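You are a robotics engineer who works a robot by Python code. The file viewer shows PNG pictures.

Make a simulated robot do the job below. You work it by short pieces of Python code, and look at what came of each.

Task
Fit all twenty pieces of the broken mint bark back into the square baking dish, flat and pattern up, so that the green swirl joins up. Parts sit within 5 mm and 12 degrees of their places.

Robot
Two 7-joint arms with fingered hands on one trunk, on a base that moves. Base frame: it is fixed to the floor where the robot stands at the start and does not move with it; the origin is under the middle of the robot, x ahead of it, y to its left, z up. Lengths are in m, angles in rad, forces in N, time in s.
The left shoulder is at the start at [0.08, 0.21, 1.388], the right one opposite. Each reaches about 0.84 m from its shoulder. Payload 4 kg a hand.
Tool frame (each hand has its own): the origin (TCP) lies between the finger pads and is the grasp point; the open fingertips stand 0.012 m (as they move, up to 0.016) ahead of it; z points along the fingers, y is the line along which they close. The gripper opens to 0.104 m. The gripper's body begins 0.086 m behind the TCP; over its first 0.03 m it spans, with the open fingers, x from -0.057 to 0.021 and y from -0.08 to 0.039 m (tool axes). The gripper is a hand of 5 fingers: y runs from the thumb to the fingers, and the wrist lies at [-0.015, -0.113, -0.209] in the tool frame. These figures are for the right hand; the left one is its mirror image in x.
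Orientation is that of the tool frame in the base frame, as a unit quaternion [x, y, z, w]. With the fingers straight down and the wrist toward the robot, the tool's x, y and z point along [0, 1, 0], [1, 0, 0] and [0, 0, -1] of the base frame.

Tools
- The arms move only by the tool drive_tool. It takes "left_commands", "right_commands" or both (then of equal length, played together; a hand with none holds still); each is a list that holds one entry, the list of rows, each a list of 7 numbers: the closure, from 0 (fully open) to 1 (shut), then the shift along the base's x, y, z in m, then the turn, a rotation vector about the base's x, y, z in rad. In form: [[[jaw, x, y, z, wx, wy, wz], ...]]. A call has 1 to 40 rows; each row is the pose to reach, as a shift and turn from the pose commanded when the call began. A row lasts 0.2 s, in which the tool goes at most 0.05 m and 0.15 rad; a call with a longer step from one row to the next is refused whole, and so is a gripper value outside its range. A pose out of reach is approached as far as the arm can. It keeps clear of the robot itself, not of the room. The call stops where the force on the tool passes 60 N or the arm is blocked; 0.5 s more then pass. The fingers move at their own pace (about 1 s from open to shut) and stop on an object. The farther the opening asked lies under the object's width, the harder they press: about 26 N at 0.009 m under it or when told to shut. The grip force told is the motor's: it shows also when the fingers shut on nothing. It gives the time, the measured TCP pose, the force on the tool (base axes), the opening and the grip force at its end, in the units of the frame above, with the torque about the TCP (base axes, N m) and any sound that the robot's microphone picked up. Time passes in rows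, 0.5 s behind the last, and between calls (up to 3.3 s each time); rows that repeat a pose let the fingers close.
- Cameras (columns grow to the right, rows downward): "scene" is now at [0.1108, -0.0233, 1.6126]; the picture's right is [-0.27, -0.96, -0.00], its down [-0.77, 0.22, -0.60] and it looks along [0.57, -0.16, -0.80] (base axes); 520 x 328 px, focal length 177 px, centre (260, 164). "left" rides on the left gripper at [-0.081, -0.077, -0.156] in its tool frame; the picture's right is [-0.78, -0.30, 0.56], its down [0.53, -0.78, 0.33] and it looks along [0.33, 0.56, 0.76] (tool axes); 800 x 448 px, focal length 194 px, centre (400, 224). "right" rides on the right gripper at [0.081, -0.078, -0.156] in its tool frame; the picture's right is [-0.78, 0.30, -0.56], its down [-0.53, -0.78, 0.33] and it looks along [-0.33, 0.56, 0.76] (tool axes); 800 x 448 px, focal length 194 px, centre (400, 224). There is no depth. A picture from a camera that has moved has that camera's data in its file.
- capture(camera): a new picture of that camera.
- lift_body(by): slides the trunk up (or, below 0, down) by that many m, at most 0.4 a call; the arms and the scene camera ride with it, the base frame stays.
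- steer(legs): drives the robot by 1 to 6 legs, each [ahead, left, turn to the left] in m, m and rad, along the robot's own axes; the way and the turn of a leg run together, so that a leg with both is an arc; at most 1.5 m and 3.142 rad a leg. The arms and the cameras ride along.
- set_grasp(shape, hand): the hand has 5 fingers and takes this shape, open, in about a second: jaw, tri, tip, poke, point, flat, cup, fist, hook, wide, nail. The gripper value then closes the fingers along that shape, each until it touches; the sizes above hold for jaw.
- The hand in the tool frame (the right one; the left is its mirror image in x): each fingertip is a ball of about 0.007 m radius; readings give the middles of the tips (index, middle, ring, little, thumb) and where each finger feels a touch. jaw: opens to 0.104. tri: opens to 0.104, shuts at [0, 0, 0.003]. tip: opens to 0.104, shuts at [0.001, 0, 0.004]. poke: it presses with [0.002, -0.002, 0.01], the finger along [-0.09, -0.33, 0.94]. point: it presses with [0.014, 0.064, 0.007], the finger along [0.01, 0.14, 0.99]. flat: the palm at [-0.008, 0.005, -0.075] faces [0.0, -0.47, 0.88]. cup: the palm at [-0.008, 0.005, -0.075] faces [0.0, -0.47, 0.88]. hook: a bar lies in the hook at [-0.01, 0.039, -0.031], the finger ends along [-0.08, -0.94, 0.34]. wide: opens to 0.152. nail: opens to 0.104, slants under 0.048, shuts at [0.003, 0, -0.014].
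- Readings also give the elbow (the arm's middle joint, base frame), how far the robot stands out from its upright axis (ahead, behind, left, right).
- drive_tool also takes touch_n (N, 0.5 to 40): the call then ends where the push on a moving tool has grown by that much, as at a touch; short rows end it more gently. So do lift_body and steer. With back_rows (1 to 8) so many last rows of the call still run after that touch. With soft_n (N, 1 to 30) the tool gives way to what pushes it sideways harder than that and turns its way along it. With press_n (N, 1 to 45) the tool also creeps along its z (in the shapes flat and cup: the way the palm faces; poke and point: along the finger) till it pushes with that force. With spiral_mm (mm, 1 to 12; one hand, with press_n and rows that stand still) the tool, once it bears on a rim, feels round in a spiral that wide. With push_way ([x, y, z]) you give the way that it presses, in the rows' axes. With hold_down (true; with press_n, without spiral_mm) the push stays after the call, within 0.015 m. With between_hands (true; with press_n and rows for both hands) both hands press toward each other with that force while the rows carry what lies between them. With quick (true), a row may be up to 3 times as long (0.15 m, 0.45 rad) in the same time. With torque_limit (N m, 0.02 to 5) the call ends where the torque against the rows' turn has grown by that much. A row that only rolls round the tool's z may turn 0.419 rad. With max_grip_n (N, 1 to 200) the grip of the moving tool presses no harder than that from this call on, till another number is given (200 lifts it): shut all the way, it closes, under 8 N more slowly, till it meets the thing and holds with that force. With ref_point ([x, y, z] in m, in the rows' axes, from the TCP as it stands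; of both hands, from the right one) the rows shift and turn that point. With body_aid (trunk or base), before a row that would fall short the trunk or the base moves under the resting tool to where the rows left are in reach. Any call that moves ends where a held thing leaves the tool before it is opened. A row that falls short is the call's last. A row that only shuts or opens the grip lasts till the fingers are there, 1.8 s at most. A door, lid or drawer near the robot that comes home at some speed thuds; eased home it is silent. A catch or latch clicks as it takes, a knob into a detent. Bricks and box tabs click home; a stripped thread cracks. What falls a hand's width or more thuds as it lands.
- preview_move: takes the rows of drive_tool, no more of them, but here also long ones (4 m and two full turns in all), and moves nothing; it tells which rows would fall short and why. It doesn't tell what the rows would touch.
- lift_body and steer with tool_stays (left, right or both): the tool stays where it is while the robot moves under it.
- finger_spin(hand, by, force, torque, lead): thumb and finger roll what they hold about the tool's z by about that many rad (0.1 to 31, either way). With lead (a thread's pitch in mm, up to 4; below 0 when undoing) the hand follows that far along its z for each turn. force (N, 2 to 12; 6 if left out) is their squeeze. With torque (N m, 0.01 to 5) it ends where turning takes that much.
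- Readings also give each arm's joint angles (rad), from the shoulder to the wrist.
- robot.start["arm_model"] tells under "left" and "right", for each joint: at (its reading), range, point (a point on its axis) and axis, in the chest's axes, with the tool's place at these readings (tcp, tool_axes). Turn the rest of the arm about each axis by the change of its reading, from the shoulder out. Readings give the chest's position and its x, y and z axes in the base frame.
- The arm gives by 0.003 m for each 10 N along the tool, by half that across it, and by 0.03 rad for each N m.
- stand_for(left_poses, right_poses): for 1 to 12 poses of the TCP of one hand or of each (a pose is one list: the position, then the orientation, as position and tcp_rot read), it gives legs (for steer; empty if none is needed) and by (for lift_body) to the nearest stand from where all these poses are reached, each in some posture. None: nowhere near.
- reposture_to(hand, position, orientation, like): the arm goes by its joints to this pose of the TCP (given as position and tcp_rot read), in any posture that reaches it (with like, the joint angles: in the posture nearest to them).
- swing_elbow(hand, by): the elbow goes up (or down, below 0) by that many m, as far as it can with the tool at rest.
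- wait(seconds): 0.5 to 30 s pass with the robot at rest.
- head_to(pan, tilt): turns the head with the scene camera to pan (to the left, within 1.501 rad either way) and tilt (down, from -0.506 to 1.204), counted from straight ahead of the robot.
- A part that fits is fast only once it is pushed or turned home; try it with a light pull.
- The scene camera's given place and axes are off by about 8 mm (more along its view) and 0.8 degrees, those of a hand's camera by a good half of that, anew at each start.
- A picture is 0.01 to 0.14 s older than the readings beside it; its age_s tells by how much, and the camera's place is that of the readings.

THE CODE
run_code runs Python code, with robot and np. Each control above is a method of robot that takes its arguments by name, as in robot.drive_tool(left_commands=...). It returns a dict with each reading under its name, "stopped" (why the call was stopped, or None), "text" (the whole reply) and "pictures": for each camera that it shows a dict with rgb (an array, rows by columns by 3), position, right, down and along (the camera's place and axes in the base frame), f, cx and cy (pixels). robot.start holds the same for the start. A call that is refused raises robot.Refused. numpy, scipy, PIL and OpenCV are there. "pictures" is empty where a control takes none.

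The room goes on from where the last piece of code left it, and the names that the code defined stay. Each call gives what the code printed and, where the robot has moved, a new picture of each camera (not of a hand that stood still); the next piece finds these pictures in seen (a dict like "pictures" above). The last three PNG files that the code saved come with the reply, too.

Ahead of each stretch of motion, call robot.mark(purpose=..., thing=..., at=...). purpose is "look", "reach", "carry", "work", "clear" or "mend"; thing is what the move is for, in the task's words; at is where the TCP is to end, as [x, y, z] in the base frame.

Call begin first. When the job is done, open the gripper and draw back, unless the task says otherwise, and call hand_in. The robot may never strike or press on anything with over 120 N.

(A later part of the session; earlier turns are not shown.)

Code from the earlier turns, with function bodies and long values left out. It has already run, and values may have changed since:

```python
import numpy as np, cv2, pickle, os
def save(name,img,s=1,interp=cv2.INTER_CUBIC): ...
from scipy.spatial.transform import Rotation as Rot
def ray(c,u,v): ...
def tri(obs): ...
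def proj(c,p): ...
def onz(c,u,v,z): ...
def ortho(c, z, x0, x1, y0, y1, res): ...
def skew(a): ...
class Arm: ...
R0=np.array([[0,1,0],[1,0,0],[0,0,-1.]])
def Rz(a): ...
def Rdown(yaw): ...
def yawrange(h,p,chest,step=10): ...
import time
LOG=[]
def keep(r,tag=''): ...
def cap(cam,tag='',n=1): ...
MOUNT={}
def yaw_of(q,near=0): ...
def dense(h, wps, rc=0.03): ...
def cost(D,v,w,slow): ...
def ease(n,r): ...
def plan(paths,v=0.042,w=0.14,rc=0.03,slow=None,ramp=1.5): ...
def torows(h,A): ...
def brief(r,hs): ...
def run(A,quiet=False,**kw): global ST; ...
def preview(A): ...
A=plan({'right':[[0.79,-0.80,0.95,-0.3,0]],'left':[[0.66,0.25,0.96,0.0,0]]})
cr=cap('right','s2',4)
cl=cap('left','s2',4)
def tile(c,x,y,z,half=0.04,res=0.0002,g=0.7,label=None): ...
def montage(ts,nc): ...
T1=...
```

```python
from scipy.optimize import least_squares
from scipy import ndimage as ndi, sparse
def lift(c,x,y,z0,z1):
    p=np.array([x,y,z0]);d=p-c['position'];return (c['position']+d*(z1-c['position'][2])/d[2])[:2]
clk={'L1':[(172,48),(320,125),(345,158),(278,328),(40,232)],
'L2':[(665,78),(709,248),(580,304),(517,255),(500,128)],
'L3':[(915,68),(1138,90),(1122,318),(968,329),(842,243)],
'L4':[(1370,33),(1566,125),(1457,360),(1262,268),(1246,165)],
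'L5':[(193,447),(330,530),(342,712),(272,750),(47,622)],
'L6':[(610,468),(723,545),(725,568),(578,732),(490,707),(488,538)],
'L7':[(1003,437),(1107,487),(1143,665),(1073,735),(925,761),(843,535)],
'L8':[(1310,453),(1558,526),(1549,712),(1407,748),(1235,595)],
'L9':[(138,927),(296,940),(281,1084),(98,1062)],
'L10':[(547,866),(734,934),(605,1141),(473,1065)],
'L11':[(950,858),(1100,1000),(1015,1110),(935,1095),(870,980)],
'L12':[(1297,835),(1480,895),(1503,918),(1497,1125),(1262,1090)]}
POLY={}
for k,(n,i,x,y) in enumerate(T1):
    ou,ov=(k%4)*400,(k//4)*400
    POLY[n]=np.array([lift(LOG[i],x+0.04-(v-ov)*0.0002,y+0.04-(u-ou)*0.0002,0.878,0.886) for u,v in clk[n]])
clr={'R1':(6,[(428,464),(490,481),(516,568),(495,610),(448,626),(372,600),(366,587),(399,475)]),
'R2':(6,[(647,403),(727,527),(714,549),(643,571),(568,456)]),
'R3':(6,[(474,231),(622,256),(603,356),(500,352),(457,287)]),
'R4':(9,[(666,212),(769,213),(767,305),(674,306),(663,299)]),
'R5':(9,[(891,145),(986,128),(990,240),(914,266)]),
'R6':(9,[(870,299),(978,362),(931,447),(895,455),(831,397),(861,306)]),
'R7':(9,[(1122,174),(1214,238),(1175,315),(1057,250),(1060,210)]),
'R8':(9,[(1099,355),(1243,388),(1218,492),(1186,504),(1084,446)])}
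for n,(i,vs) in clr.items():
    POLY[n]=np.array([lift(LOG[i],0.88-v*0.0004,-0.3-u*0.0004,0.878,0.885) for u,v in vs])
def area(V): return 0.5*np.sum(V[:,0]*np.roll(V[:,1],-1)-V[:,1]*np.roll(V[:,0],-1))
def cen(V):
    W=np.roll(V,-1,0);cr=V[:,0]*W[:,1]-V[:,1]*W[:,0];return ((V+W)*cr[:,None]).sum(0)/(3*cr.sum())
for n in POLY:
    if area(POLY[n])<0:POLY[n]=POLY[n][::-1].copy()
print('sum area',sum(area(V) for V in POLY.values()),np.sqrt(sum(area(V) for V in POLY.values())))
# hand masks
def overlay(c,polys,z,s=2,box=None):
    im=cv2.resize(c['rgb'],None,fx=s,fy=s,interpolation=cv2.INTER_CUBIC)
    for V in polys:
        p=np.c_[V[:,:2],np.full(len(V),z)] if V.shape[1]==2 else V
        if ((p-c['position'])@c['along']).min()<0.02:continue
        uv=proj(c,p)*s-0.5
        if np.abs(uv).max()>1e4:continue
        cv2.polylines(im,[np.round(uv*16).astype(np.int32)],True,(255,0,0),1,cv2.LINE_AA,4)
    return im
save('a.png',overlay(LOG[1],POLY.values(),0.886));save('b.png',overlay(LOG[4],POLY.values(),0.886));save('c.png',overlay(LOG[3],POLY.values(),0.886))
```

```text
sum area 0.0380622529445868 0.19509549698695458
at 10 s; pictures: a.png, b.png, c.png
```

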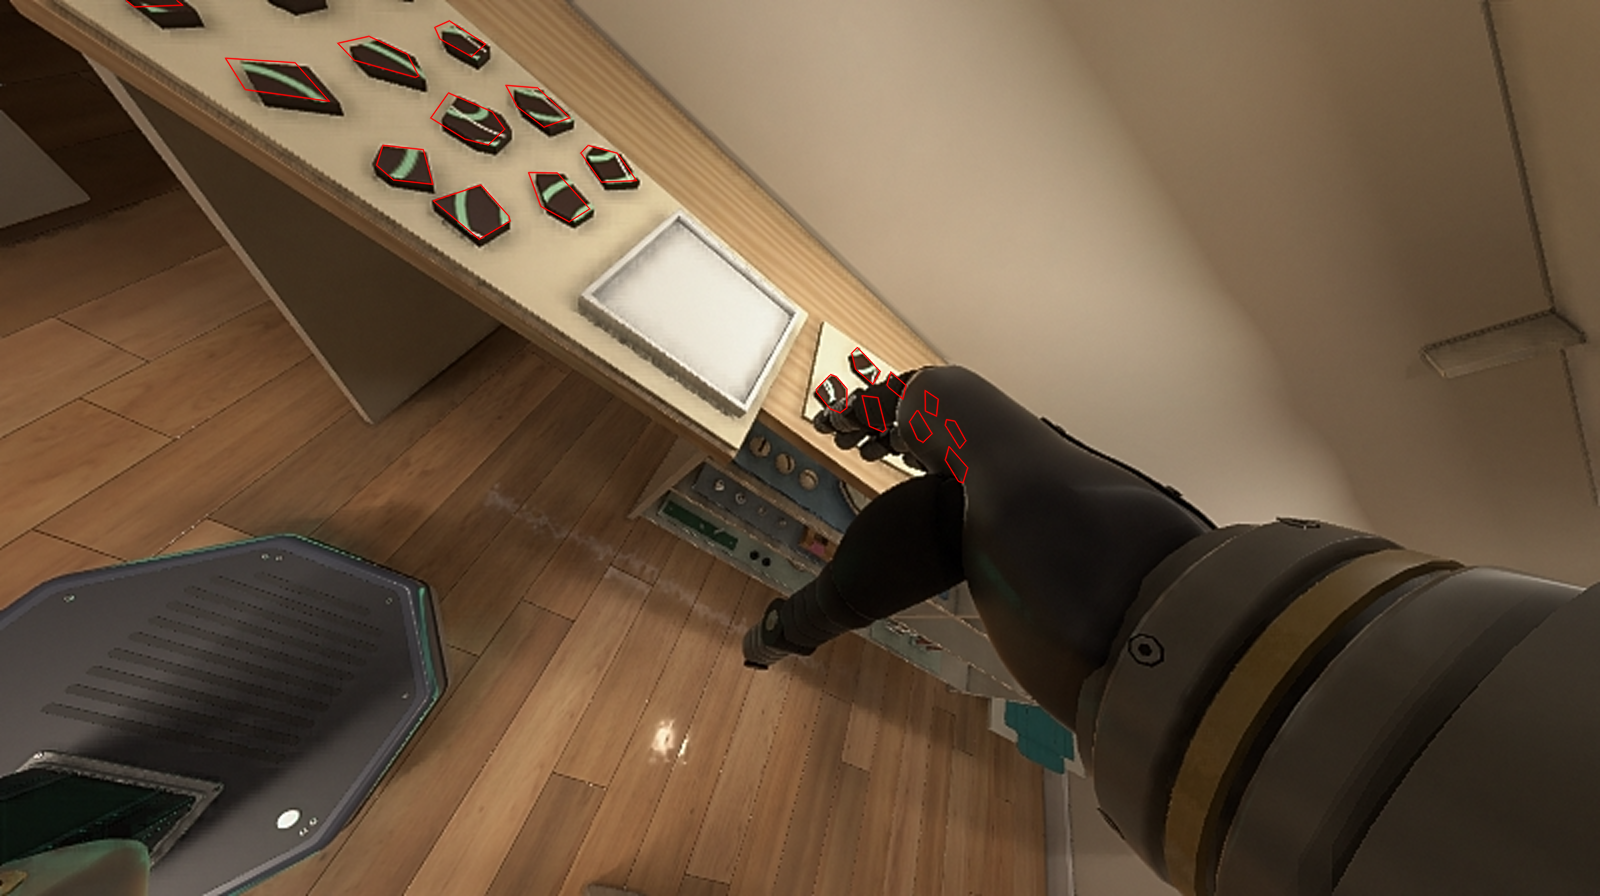

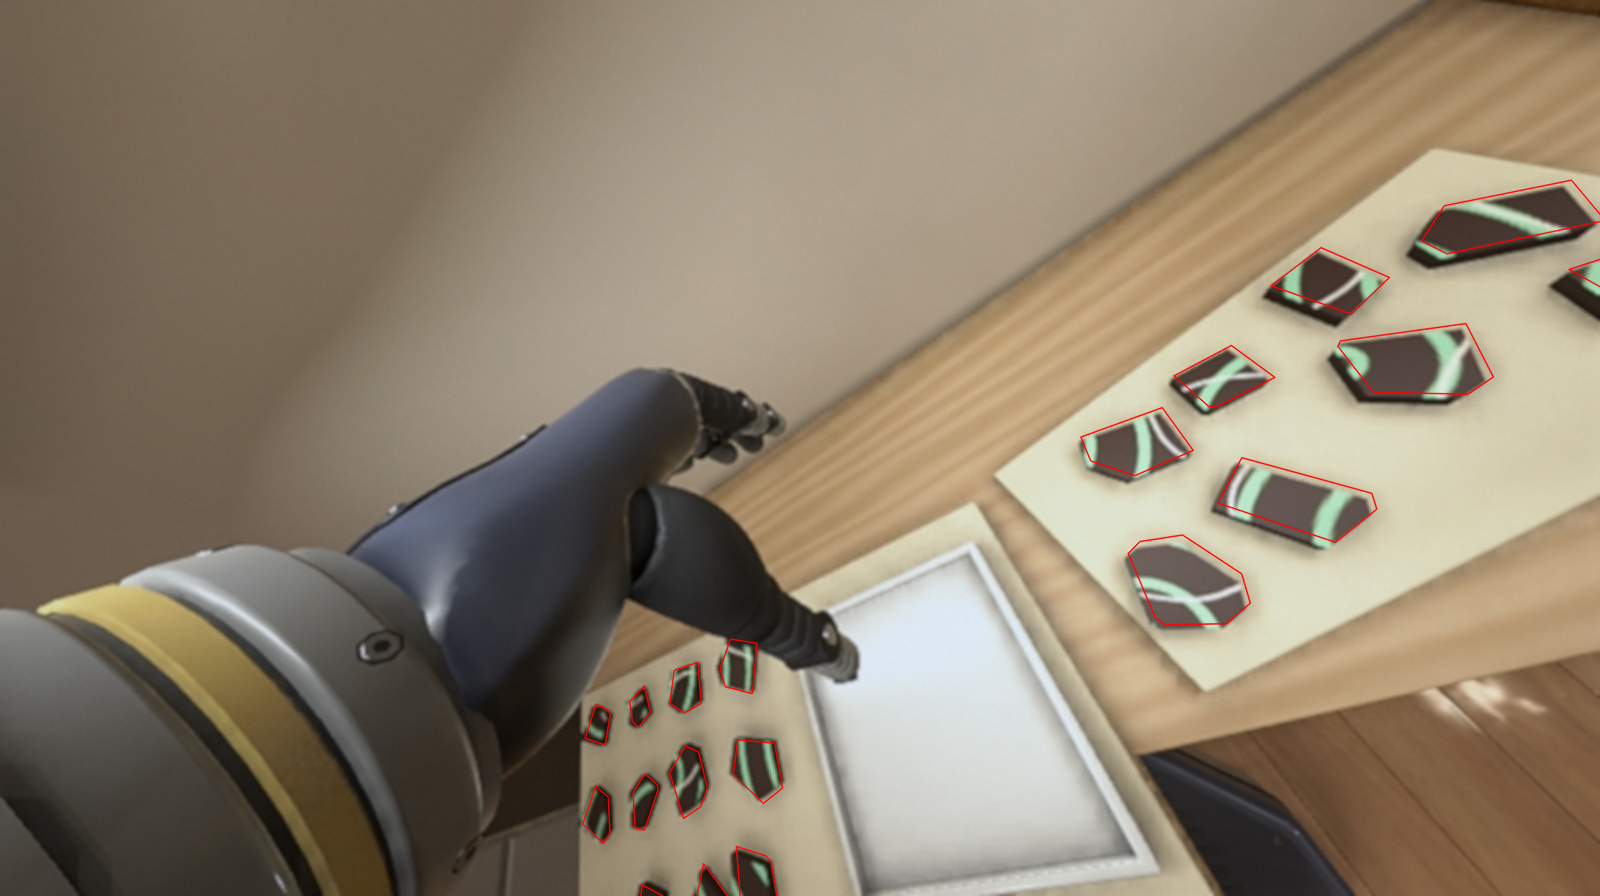

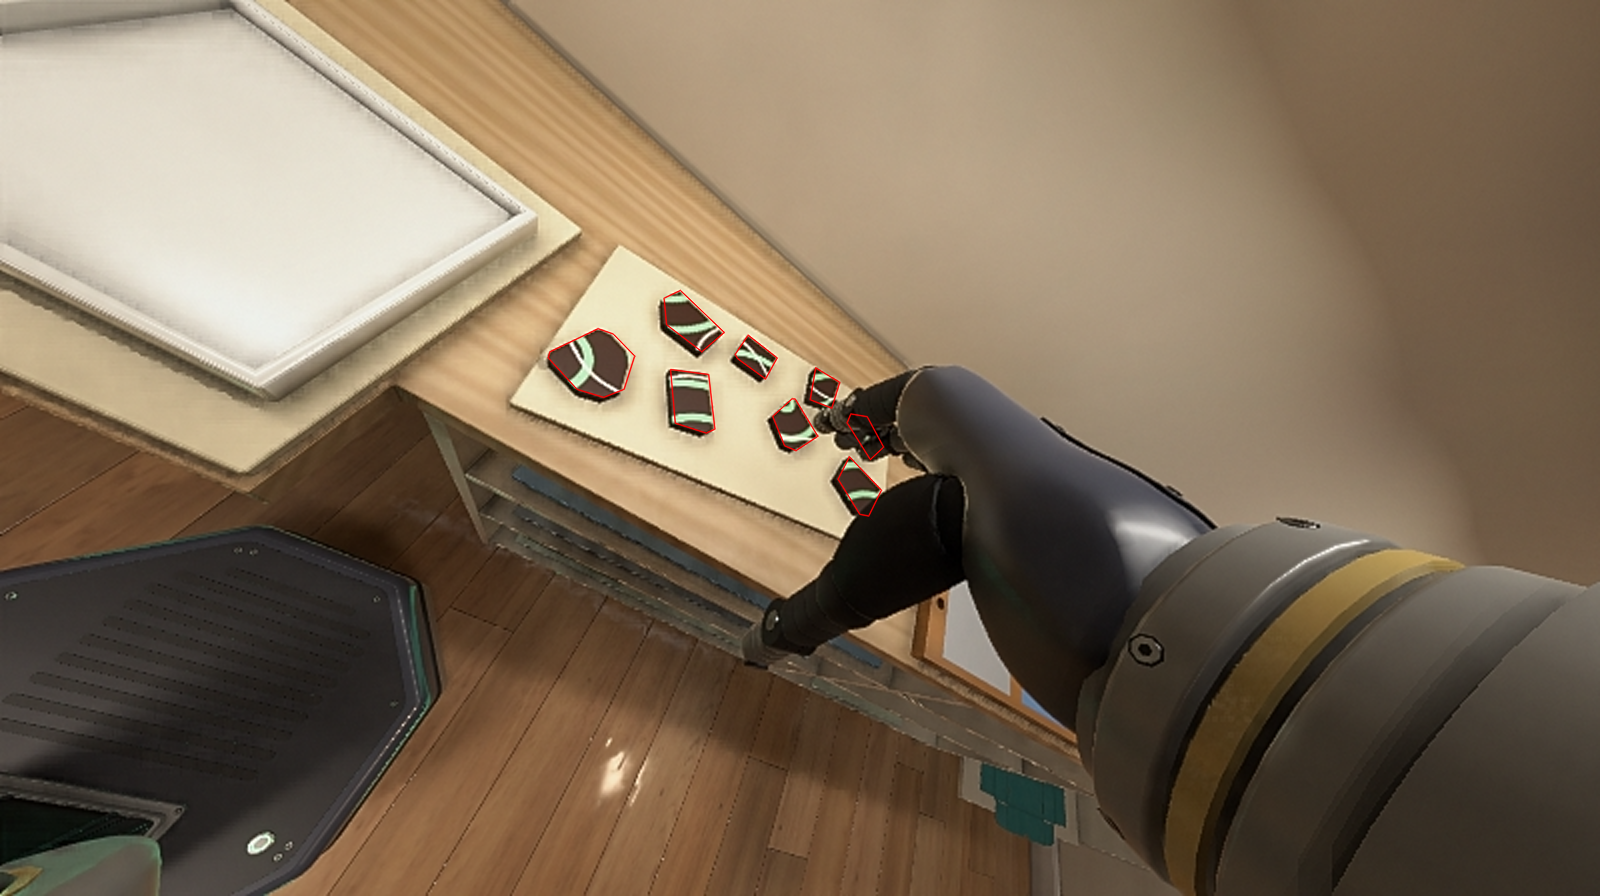

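```python
def hand_mask(cam,shape='jaw'):
    m=np.zeros((448,800),np.uint8)
    pts=np.array([(402,208),(415,194),(462,178),(490,180),(525,203),(575,228),(615,256),(680,258),(800,290),(800,448),(575,448),(535,375),(500,335),(480,298),(455,306),(408,330),(380,340),(366,330),(370,310),(405,285),(425,255),(448,238),(420,230)])
    if cam=='left':pts=np.c_[800-pts[:,0],pts[:,1]]
    cv2.fillPoly(m,[pts.astype(np.int32)],1);return cv2.dilate(m,np.ones((5,5),np.uint8))
HM={h:hand_mask(h) for h in('left','right')}
MC={'left':np.zeros(6),'right':np.zeros(6),'scene':np.zeros(6)}  # mount correction in camera axes (t, rot)
BIAS={'left':0.,'right':0.,'scene':0.}
def Rc_of(c): 
    if 'Rc' not in c: c['Rc']=Rot.from_matrix(np.array([c['right'],c['down'],c['along']]).T).as_matrix()
    return c['Rc']
def corr(c,mc=None,dv=None):
    mc=MC[c['cam']] if mc is None else mc;dv=c.get('dv',np.zeros(6)) if dv is None else dv
    R=Rc_of(c);p=c['position']+R@mc[:3]+dv[:3];R=Rot.from_rotvec(dv[3:]).as_matrix()@R@Rot.from_rotvec(mc[3:]).as_matrix()
    return dict(position=p,right=R[:,0],down=R[:,1],along=R[:,2],f=c['f'],cx=c['cx'],cy=c['cy'],rgb=c['rgb'],cam=c['cam'])
def gray(c):
    if 'g' not in c:
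        c['g']=cv2.GaussianBlur(c['rgb'].astype(np.float32)@np.array([0.3,0.5,0.2],np.float32),(0,0),0.6)
    return c['g']
def samp(g,uv): return ndi.map_coordinates(g,[uv[...,1]-.5,uv[...,0]-.5],order=1,mode='nearest')
def inside_img(c,uv,mask,m=5):
    H,W=c['rgb'].shape[:2]
    ok=(uv[:,0]>m)&(uv[:,0]<W-m)&(uv[:,1]>m)&(uv[:,1]<H-m)
    if mask is not None: ok&=mask[np.clip(uv[:,1].astype(int),0,H-1),np.clip(uv[:,0].astype(int),0,W-1)]==0
    return ok
def find_edge(c,cc,a,b,outp,rng,mask,sign=1,mincon=35,dark=125,step=2.0,end=2.0):
    # 3D segment a-b, outp: a 3D point on the bright (outer) side. returns measured pixel points
    if min((a-cc['position'])@cc['along'],(b-cc['position'])@cc['along'])<0.03:return np.zeros((0,2))
    ua,ub,uo=proj(cc,np.array([a,b,outp]));L=np.linalg.norm(ub-ua)
    if L<2*end+1 or L>3000:return np.zeros((0,2))
    t=(ub-ua)/L;n=np.array([t[1],-t[0]]);n*=np.sign(n@(uo-ua))
    s=np.linspace(end,L-end,max(2,min(60,int((L-2*end)/step)+1)));U=ua+s[:,None]*t
    U=U[inside_img(c,U,mask)]
    if not len(U):return U
    o=np.arange(-rng-3,rng+3.01,0.25);g=gray(c)
    Pf=np.mean([samp(g,U[:,None]+o[None,:,None]*n+k*t) for k in(-0.7,0,0.7)],0)*sign
    G=ndi.gaussian_filter1d(Pf,2,axis=1,order=1)
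    G[:,:12]=-1;G[:,-12:]=-1;k=G.argmax(1);i=np.arange(len(U))
    ok=(k>12)&(k<len(o)-13)
    k=np.clip(k,13,len(o)-14)
    gm,g0,gp=G[i,k-1],G[i,k],G[i,k+1];d=o[k]+0.25*np.clip(0.5*(gm-gp)/np.minimum(gm-2*g0+gp,-1e-9),-1,1)
    lo=Pf[i,k-8];hi=Pf[i,k+8]
    ok&=(hi-lo>mincon)
    if dark is not None: ok&=(np.maximum(lo,Pf[i,k-11])<np.minimum(dark,0.62*hi))
    return (U+d[:,None]*n)[ok]
def piece_obs(c,cc,V,zt,zb,rng,mask):
    out=[];n=len(V)
    for j in range(n):
        a,b=V[j],V[(j+1)%n];e=b-a;nn=np.array([e[1],-e[0]])/np.linalg.norm(e)
        near=nn@(cc['position'][:2]-a)>0;z=zb if near else zt
        U=find_edge(c,cc,np.r_[a,z],np.r_[b,z],np.r_[(a+b)/2+nn*0.005,z],rng,mask)
        if len(U):out.append((j,near,U))
    return out
NAMES=list(POLY)
ZT={'L':0.886,'R':0.885};TH=0.009
def linedist(cc,A,B,U,O=None):
    ua=proj(cc,A);ub=proj(cc,B);t=ub-ua;t/=np.linalg.norm(t,axis=-1,keepdims=True)
    return -(t[...,1]*(U[...,0]-ua[...,0])-t[...,0]*(U[...,1]-ua[...,1]))
VIEWS=[1,2,3,4,6,7,9,10]
def ba(views,rng,freeV=True,verbose=True):
    global TH
    off={};k=0
    for n in NAMES: off[n]=k;k+=len(POLY[n])
    NV=k;V0=np.vstack([POLY[n] for n in NAMES]);isR=np.concatenate([[n[0]=='R']*len(POLY[n]) for n in NAMES])
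    OB=[]
    for vi in views:
        c=LOG[vi];cc=corr(c);ia=[];ib=[];nr=[];UU=[]
        for n in NAMES:
            if c['t']>=MOVED.get(n,1e9):continue
            for j,near,U in piece_obs(c,cc,POLY[n],ZT[n[0]],ZT[n[0]]-TH,rng,c.get('mask',HM.get(c['cam']))):
                ia+=[off[n]+j]*len(U);ib+=[off[n]+(j+1)%len(POLY[n])]*len(U);nr+=[near]*len(U);UU.append(U)
        OB.append((c,np.array(ia,int),np.array(ib,int),np.array(nr,bool),np.vstack(UU) if UU else np.zeros((0,2))))
    x0=np.r_[MC['left'],MC['right'],ZT['L'],ZT['R'],TH,BIAS['left'],BIAS['right'],np.concatenate([LOG[v].get('dv',np.zeros(6)) for v in views]),V0.ravel()]
    nv=len(views);o2=17+6*nv
    def res(x,split=False):
        V=x[o2:].reshape(-1,2);z=np.where(isR,x[13],x[12]);out=[]
        for k,(c,ia,ib,nr,U) in enumerate(OB):
            l=c['cam']=='left';cc=corr(c,x[0:6] if l else x[6:12],x[17+6*k:23+6*k])
            zz=z[ia]-nr*x[14]
            d=linedist(cc,np.c_[V[ia],zz],np.c_[V[ib],zz],U)-x[15 if l else 16]
            out.append(d)
        if split:return out
        d=np.concatenate(out)/0.4;d=np.sign(d)*np.sqrt(np.log1p(d*d))
        pri=[x[0:12]/np.tile([.003]*3+[.005]*3,2),x[15:17]/0.3,x[17:o2]/np.tile([.0008]*3+[.001]*3,nv),(V-V0).ravel()/(0.002 if freeV else 0.0002)]
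        return np.concatenate([d]+pri)
    x=gn(res,x0,6)
    MC['left'],MC['right']=x[:6].copy(),x[6:12].copy();ZT['L'],ZT['R'],TH,BIAS['left'],BIAS['right']=x[12:17]
    for k,v in enumerate(views):LOG[v]['dv']=x[17+6*k:23+6*k].copy()
    V=x[o2:].reshape(-1,2)
    for n in NAMES:POLY[n]=V[off[n]:off[n]+len(POLY[n])].copy()
    if verbose:print('rng',rng,[(v,len(d),round(float(np.median(np.abs(d))),2)) for v,d in zip(views,res(x,True)) if len(d)],ZT,TH,BIAS)
def gn(res,x,n,eps=1e-6):
    x=x.copy();lam=1e-6
    for it in range(n):
        r=res(x);J=np.empty((len(r),len(x)))
        for i in range(len(x)):
            y=x.copy();y[i]+=eps;J[:,i]=(res(y)-r)/eps
        H=J.T@J;g=J.T@r
        for k in range(8):
            dx=-np.linalg.solve(H+lam*np.diag(np.diag(H)),g);r2=res(x+dx)
            if r2@r2<r@r:x+=dx;lam/=5;break
            lam*=10
        if r@r-r2@r2<1e-3 and r2@r2<=r@r:break
    gn.H=H
    return x
MOVED={}
t=time.time()
ba(VIEWS,7,False);ba(VIEWS,5,False);ba(VIEWS,3.5);ba(VIEWS,2);ba(VIEWS,1.5)
print(time.time()-t)
for h in('left','right'):print(h,(MC[h][:3]*1e3).round(2),np.degrees(MC[h][3:]).round(2))
for v in VIEWS:print(v,(LOG[v]['dv'][:3]*1e3).round(2),np.degrees(LOG[v]['dv'][3:]).round(2))
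print(np.sqrt(np.diag(np.linalg.inv(gn.H)))[:17].round(4))
print('sum area',np.sqrt(sum(area(V) for V in POLY.values())))
def ov(v): 
    return overlay(corr(LOG[v]),[np.c_[V,np.full(len(V),ZT[n[0]])] for n,V in POLY.items()],0)
save('a.png',ov(1));save('b.png',ov(4));save('c.png',ov(10))
```

```text
rng 7 [(1, 286, 0.8), (2, 368, 0.23), (3, 155, 0.13), (4, 626, 0.32), (6, 438, 0.18), (7, 365, 0.24), (9, 401, 0.13), (10, 634, 0.24)] {'L': np.float64(0.8847162168963965), 'R': np.float64(0.8837656939858363)} 0.011176936543704146 {'left': np.float64(-0.40016272447612283), 'right': np.float64(-0.12018876496255045), 'scene': 0.0}
rng 5 [(1, 303, 0.21), (2, 374, 0.14), (3, 153, 0.08), (4, 606, 0.2), (6, 436, 0.1), (7, 343, 0.13), (9, 382, 0.08), (10, 609, 0.12)] {'L': np.float64(0.8849215976472175), 'R': np.float64(0.8847222470737603)} 0.011164358013179368 {'left': np.float64(-0.3719401512236192), 'right': np.float64(-0.1214006388511733), 'scene': 0.0}
rng 3.5 [(1, 285, 0.09), (2, 347, 0.08), (3, 146, 0.05), (4, 590, 0.07), (6, 431, 0.06), (7, 320, 0.07), (9, 373, 0.06), (10, 590, 0.06)] {'L': np.float64(0.8851814240719211), 'R': np.float64(0.8853505395552471)} 0.011390948310163117 {'left': np.float64(-0.4067724707389692), 'right': np.float64(-0.16482279243443046), 'scene': 0.0}
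rng 2 [(1, 267, 0.07), (2, 334, 0.09), (3, 144, 0.05), (4, 575, 0.06), (6, 421, 0.06), (7, 358, 0.05), (9, 363, 0.06), (10, 584, 0.05)] {'L': np.float64(0.8855404070644225), 'R': np.float64(0.8855817383477441)} 0.011351635418790418 {'left': np.float64(-0.37848594778882383), 'right': np.float64(-0.14006299007194165), 'scene': 0.0}
rng 1.5 [(1, 277, 0.07), (2, 334, 0.09), (3, 143, 0.05), (4, 566, 0.06), (6, 421, 0.06), (7, 356, 0.05), (9, 360, 0.06), (10, 595, 0.05)] {'L': np.float64(0.8858165539951024), 'R': np.float64(0.8858017620827214)} 0.01132473245770174 {'left': np.float64(-0.37257423028095493), 'right': np.float64(-0.13742600690074072), 'scene': 0.0}
23.568578481674194
left [ 0.33 -1.05  3.09] [-0.14  0.44 -0.18]
right [-0.21  1.13 -1.07] [ 0.18 -0.15 -0.08]
1 [-1.18  0.01 -0.17] [0.02 0.04 0.04]
2 [-0.78  0.69  0.2 ] [-0.03  0.01  0.02]
3 [-0.08 -0.78  0.71] [-0.04 -0.02 -0.01]
4 [ 0.07 -0.85  0.77] [ 0.06  0.01 -0.01]
6 [ 0.03  0.45 -0.51] [0.03 0.01 0.01]
7 [ 1.26  0.37 -0.89] [-0.02 -0.03 -0.01]
9 [1.39 0.16 0.08] [-0.02 -0.02 -0.03]
10 [-0.2  -0.13 -0.06] [-0.03  0.02  0.01]
[0.0013 0.0009 0.0017 0.0009 0.0009 0.0008 0.0013 0.0009 0.0017 0.0011
 0.001  0.0009 0.0022 0.0022 0.0001 0.0285 0.0293]
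sum area 0.19383295923470076
at 10 s; pictures: a.png, b.png, c.png
```

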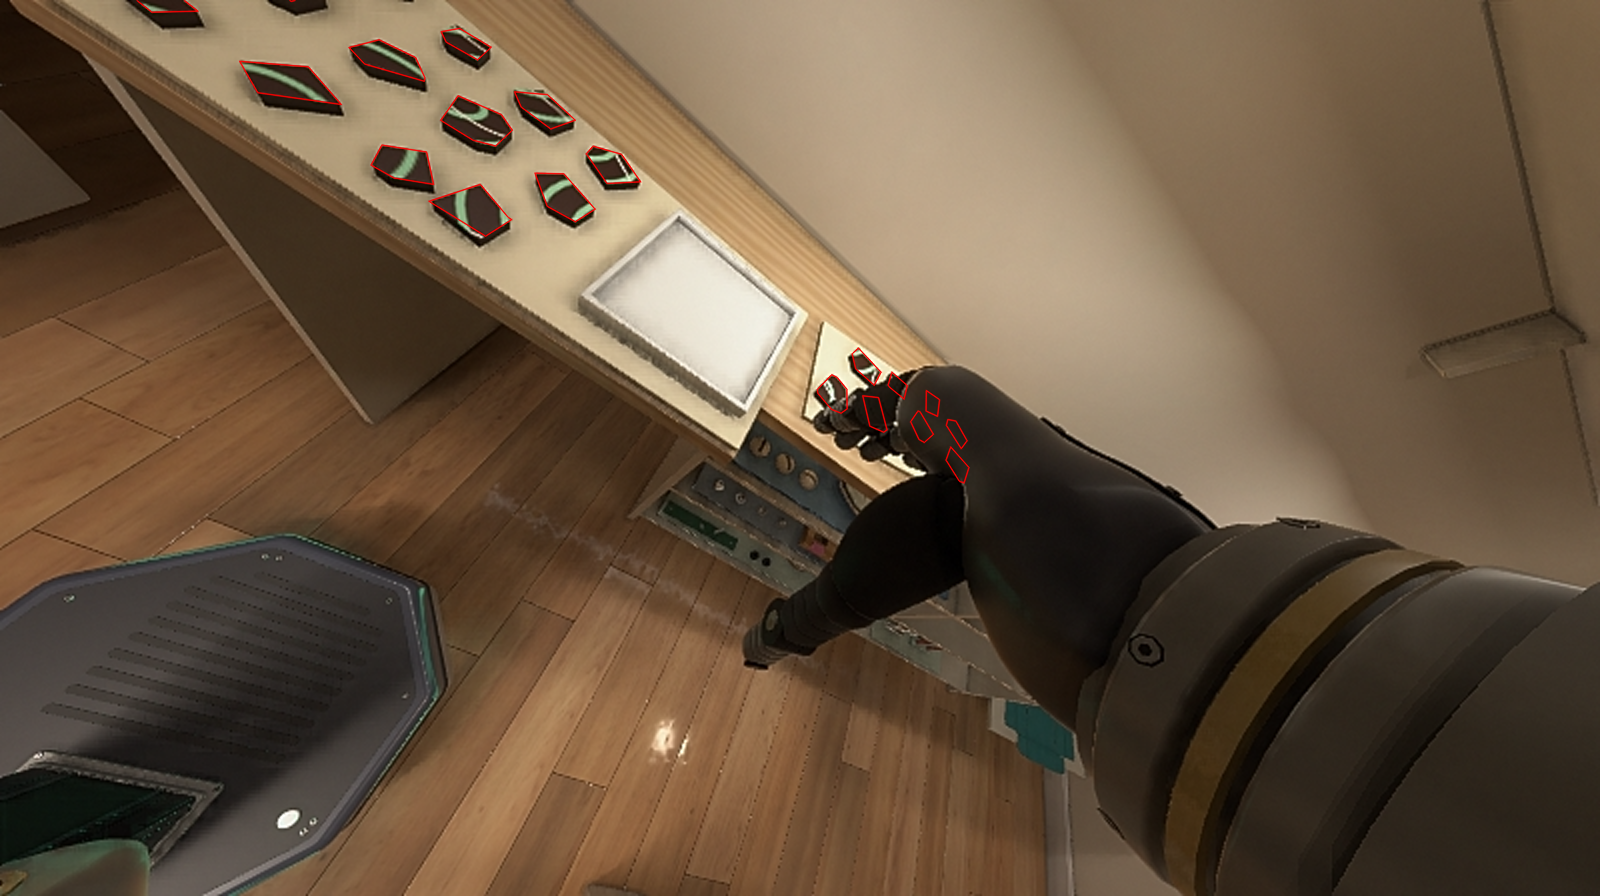

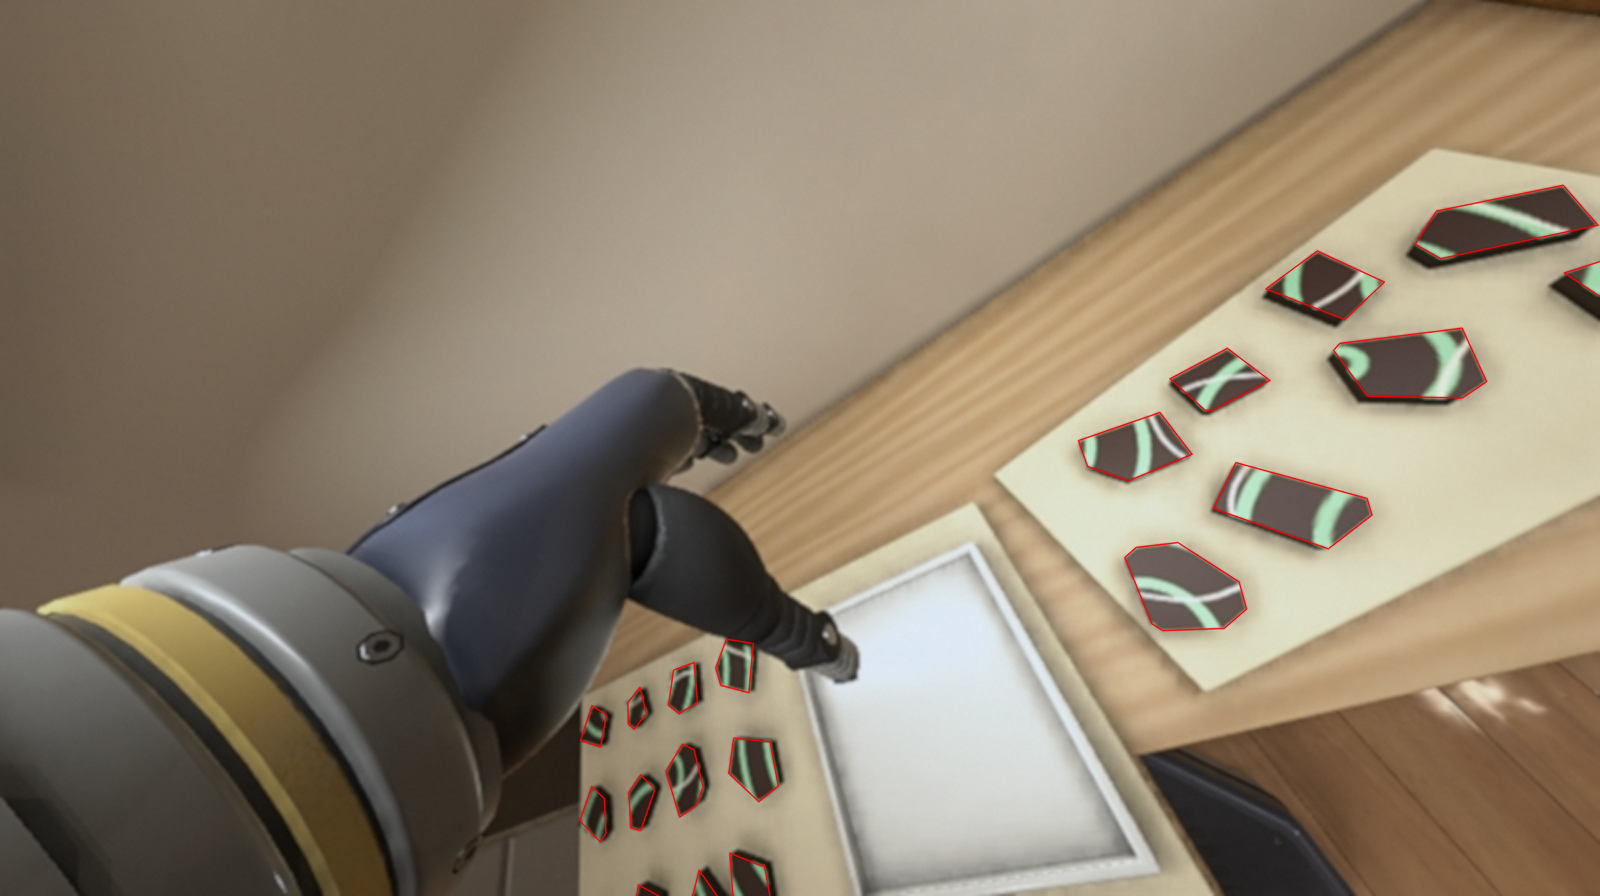

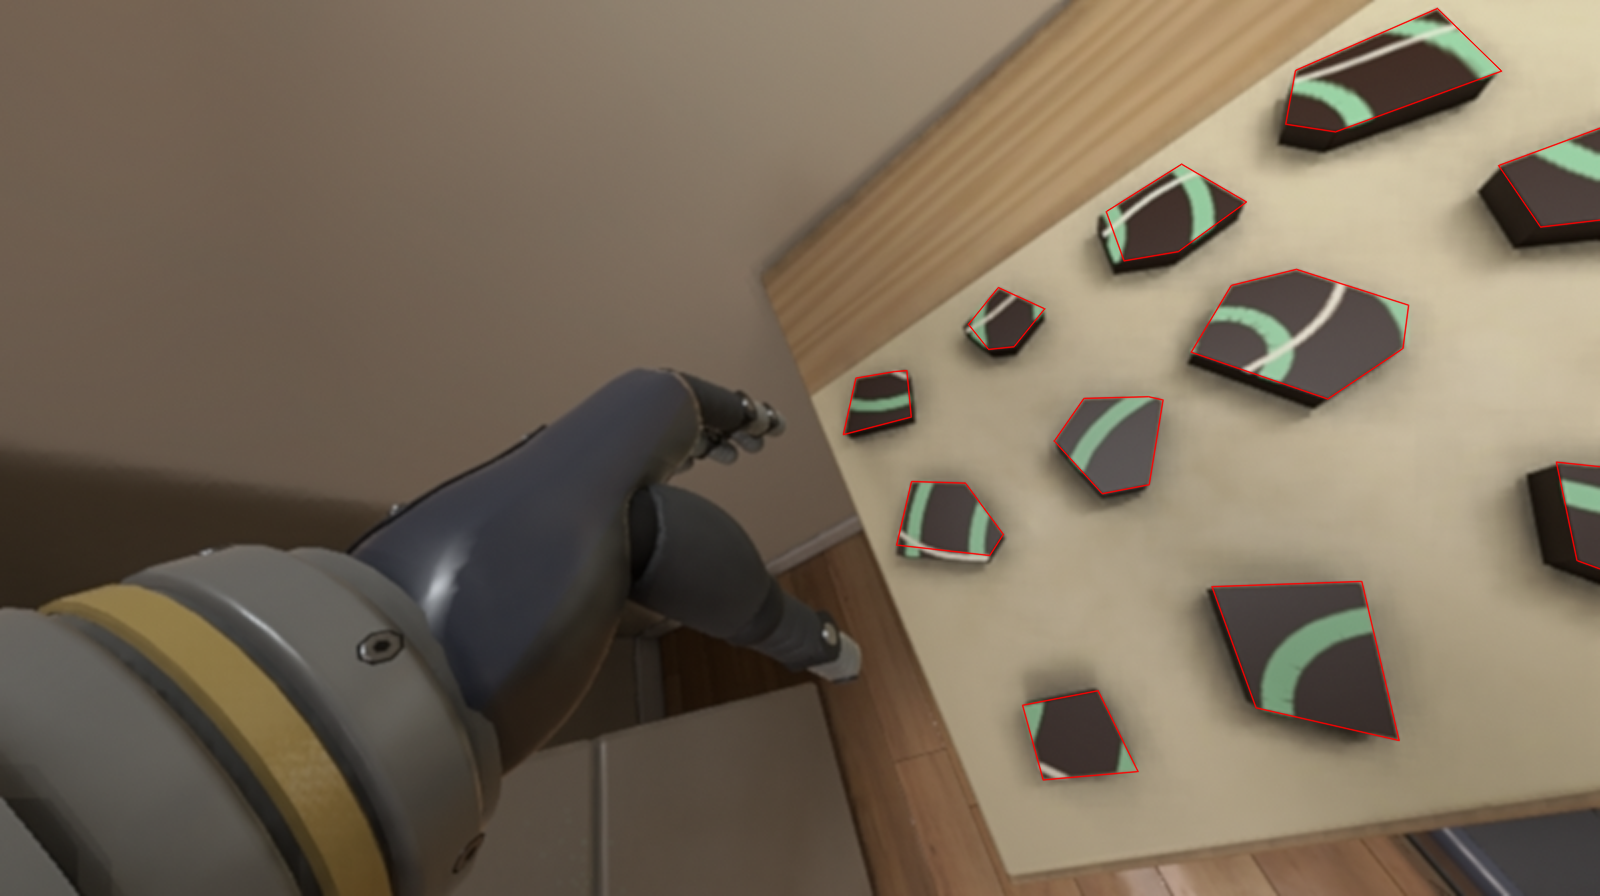

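```python
def rgbf(c):
    if 'rf' not in c: c['rf']=cv2.GaussianBlur(c['rgb'].astype(np.float32),(0,0),0.6)
    return c['rf']
def samp3(c,uv): 
    f=rgbf(c);return np.stack([samp(f[...,k],uv) for k in range(3)],-1)
def piece_obs(c,cc,V,zt,zb,rng,mask,board=True):
    out=[];n=len(V)
    for j in range(n):
        a,b=V[j],V[(j+1)%n];e=b-a;nn=np.array([e[1],-e[0]])/np.linalg.norm(e)
        near=nn@(cc['position'][:2]-a)>0;z=zb if near else zt
        o3=np.r_[(a+b)/2+nn*0.005,z]
        U=find_edge(c,cc,np.r_[a,z],np.r_[b,z],o3,rng,mask)
        if len(U):
            ua,ub,uo=proj(cc,np.array([np.r_[a,z],np.r_[b,z],o3]));t=(ub-ua)/np.linalg.norm(ub-ua);m=np.array([t[1],-t[0]]);m*=np.sign(m@(uo-ua))
            c1=samp3(c,U+1.2*m);c2=samp3(c,U+3*m);c3=samp3(c,U+5*m)
            ok=(c1[:,0]-c1[:,1]>-3)&(c2[:,0]-c2[:,1]>-3)&(c1.sum(1)<c3.sum(1)*(1.03 if c['cam']=='left' else 1.25))
            U=U[ok]
        if len(U):out.append((j,near,U))
    return out
for k,(n,i,x,y) in enumerate(T1):
    ou,ov_=(k%4)*400,(k//4)*400
    c=LOG[i];cc=corr(c)
    V=np.array([onz(cc,*proj(c,np.array([x+0.04-(v-ov_)*0.0002,y+0.04-(u-ou)*0.0002,0.878])),ZT['L'])[:2] for u,v in clk[n]])
    POLY[n]=V if area(V)>0 else V[::-1].copy()
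for n,(i,vs) in clr.items():
    c=LOG[i];cc=corr(c)
    V=np.array([onz(cc,*proj(c,np.array([0.88-v*0.0004,-0.3-u*0.0004,0.878])),ZT['R'])[:2] for u,v in vs])
    POLY[n]=V if area(V)>0 else V[::-1].copy()
ba(VIEWS,1.75);ba(VIEWS,1.5)
print('sum area',np.sqrt(sum(area(V) for V in POLY.values())))
BEST={n:i for n,i,x,y in T1};BEST.update({n:i for n,(i,v) in clr.items()})
def ptile(n,v=None,res=0.00025,half=0.04):
    c=corr(LOG[BEST[n] if v is None else v]);V=POLY[n];x,y=cen(V)
    im=tile(c,x,y,ZT[n[0]],half,res,label=n)
    uv=np.c_[(y+half-V[:,1])/res,(x+half-V[:,0])/res]-.5
    cv2.polylines(im,[np.round(uv*16).astype(np.int32)],True,(255,0,0),1,cv2.LINE_AA,4)
    for j in range(len(V)):
        m=(uv[j]+uv[(j+1)%len(V)])/2;cv2.putText(im,'%d:%.0f'%(j,1e3*np.linalg.norm(V[j]-V[(j+1)%len(V)])),(int(m[0])-15,int(m[1])+4),0,0.45,(0,0,255),1)
    return im
save('a.png',montage([ptile(n) for n in NAMES],5))
```

```text
rng 1.75 [(1, 267, 0.06), (2, 308, 0.09), (3, 135, 0.06), (4, 539, 0.07), (6, 374, 0.07), (7, 305, 0.06), (9, 348, 0.07), (10, 548, 0.06)] {'L': np.float64(0.8860879284993365), 'R': np.float64(0.8863825538604111)} 0.011288411488812034 {'left': np.float64(-0.35590055438290036), 'right': np.float64(-0.1218315242813917), 'scene': 0.0}
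rng 1.5 [(1, 265, 0.06), (2, 314, 0.09), (3, 138, 0.06), (4, 542, 0.06), (6, 395, 0.06), (7, 342, 0.05), (9, 359, 0.06), (10, 552, 0.05)] {'L': np.float64(0.8861652346350724), 'R': np.float64(0.8863547685310835)} 0.011279110450612364 {'left': np.float64(-0.3606471908458185), 'right': np.float64(-0.13489569813559507), 'scene': 0.0}
sum area 0.1953734705562712
at 10 s; pictures: a.png
```

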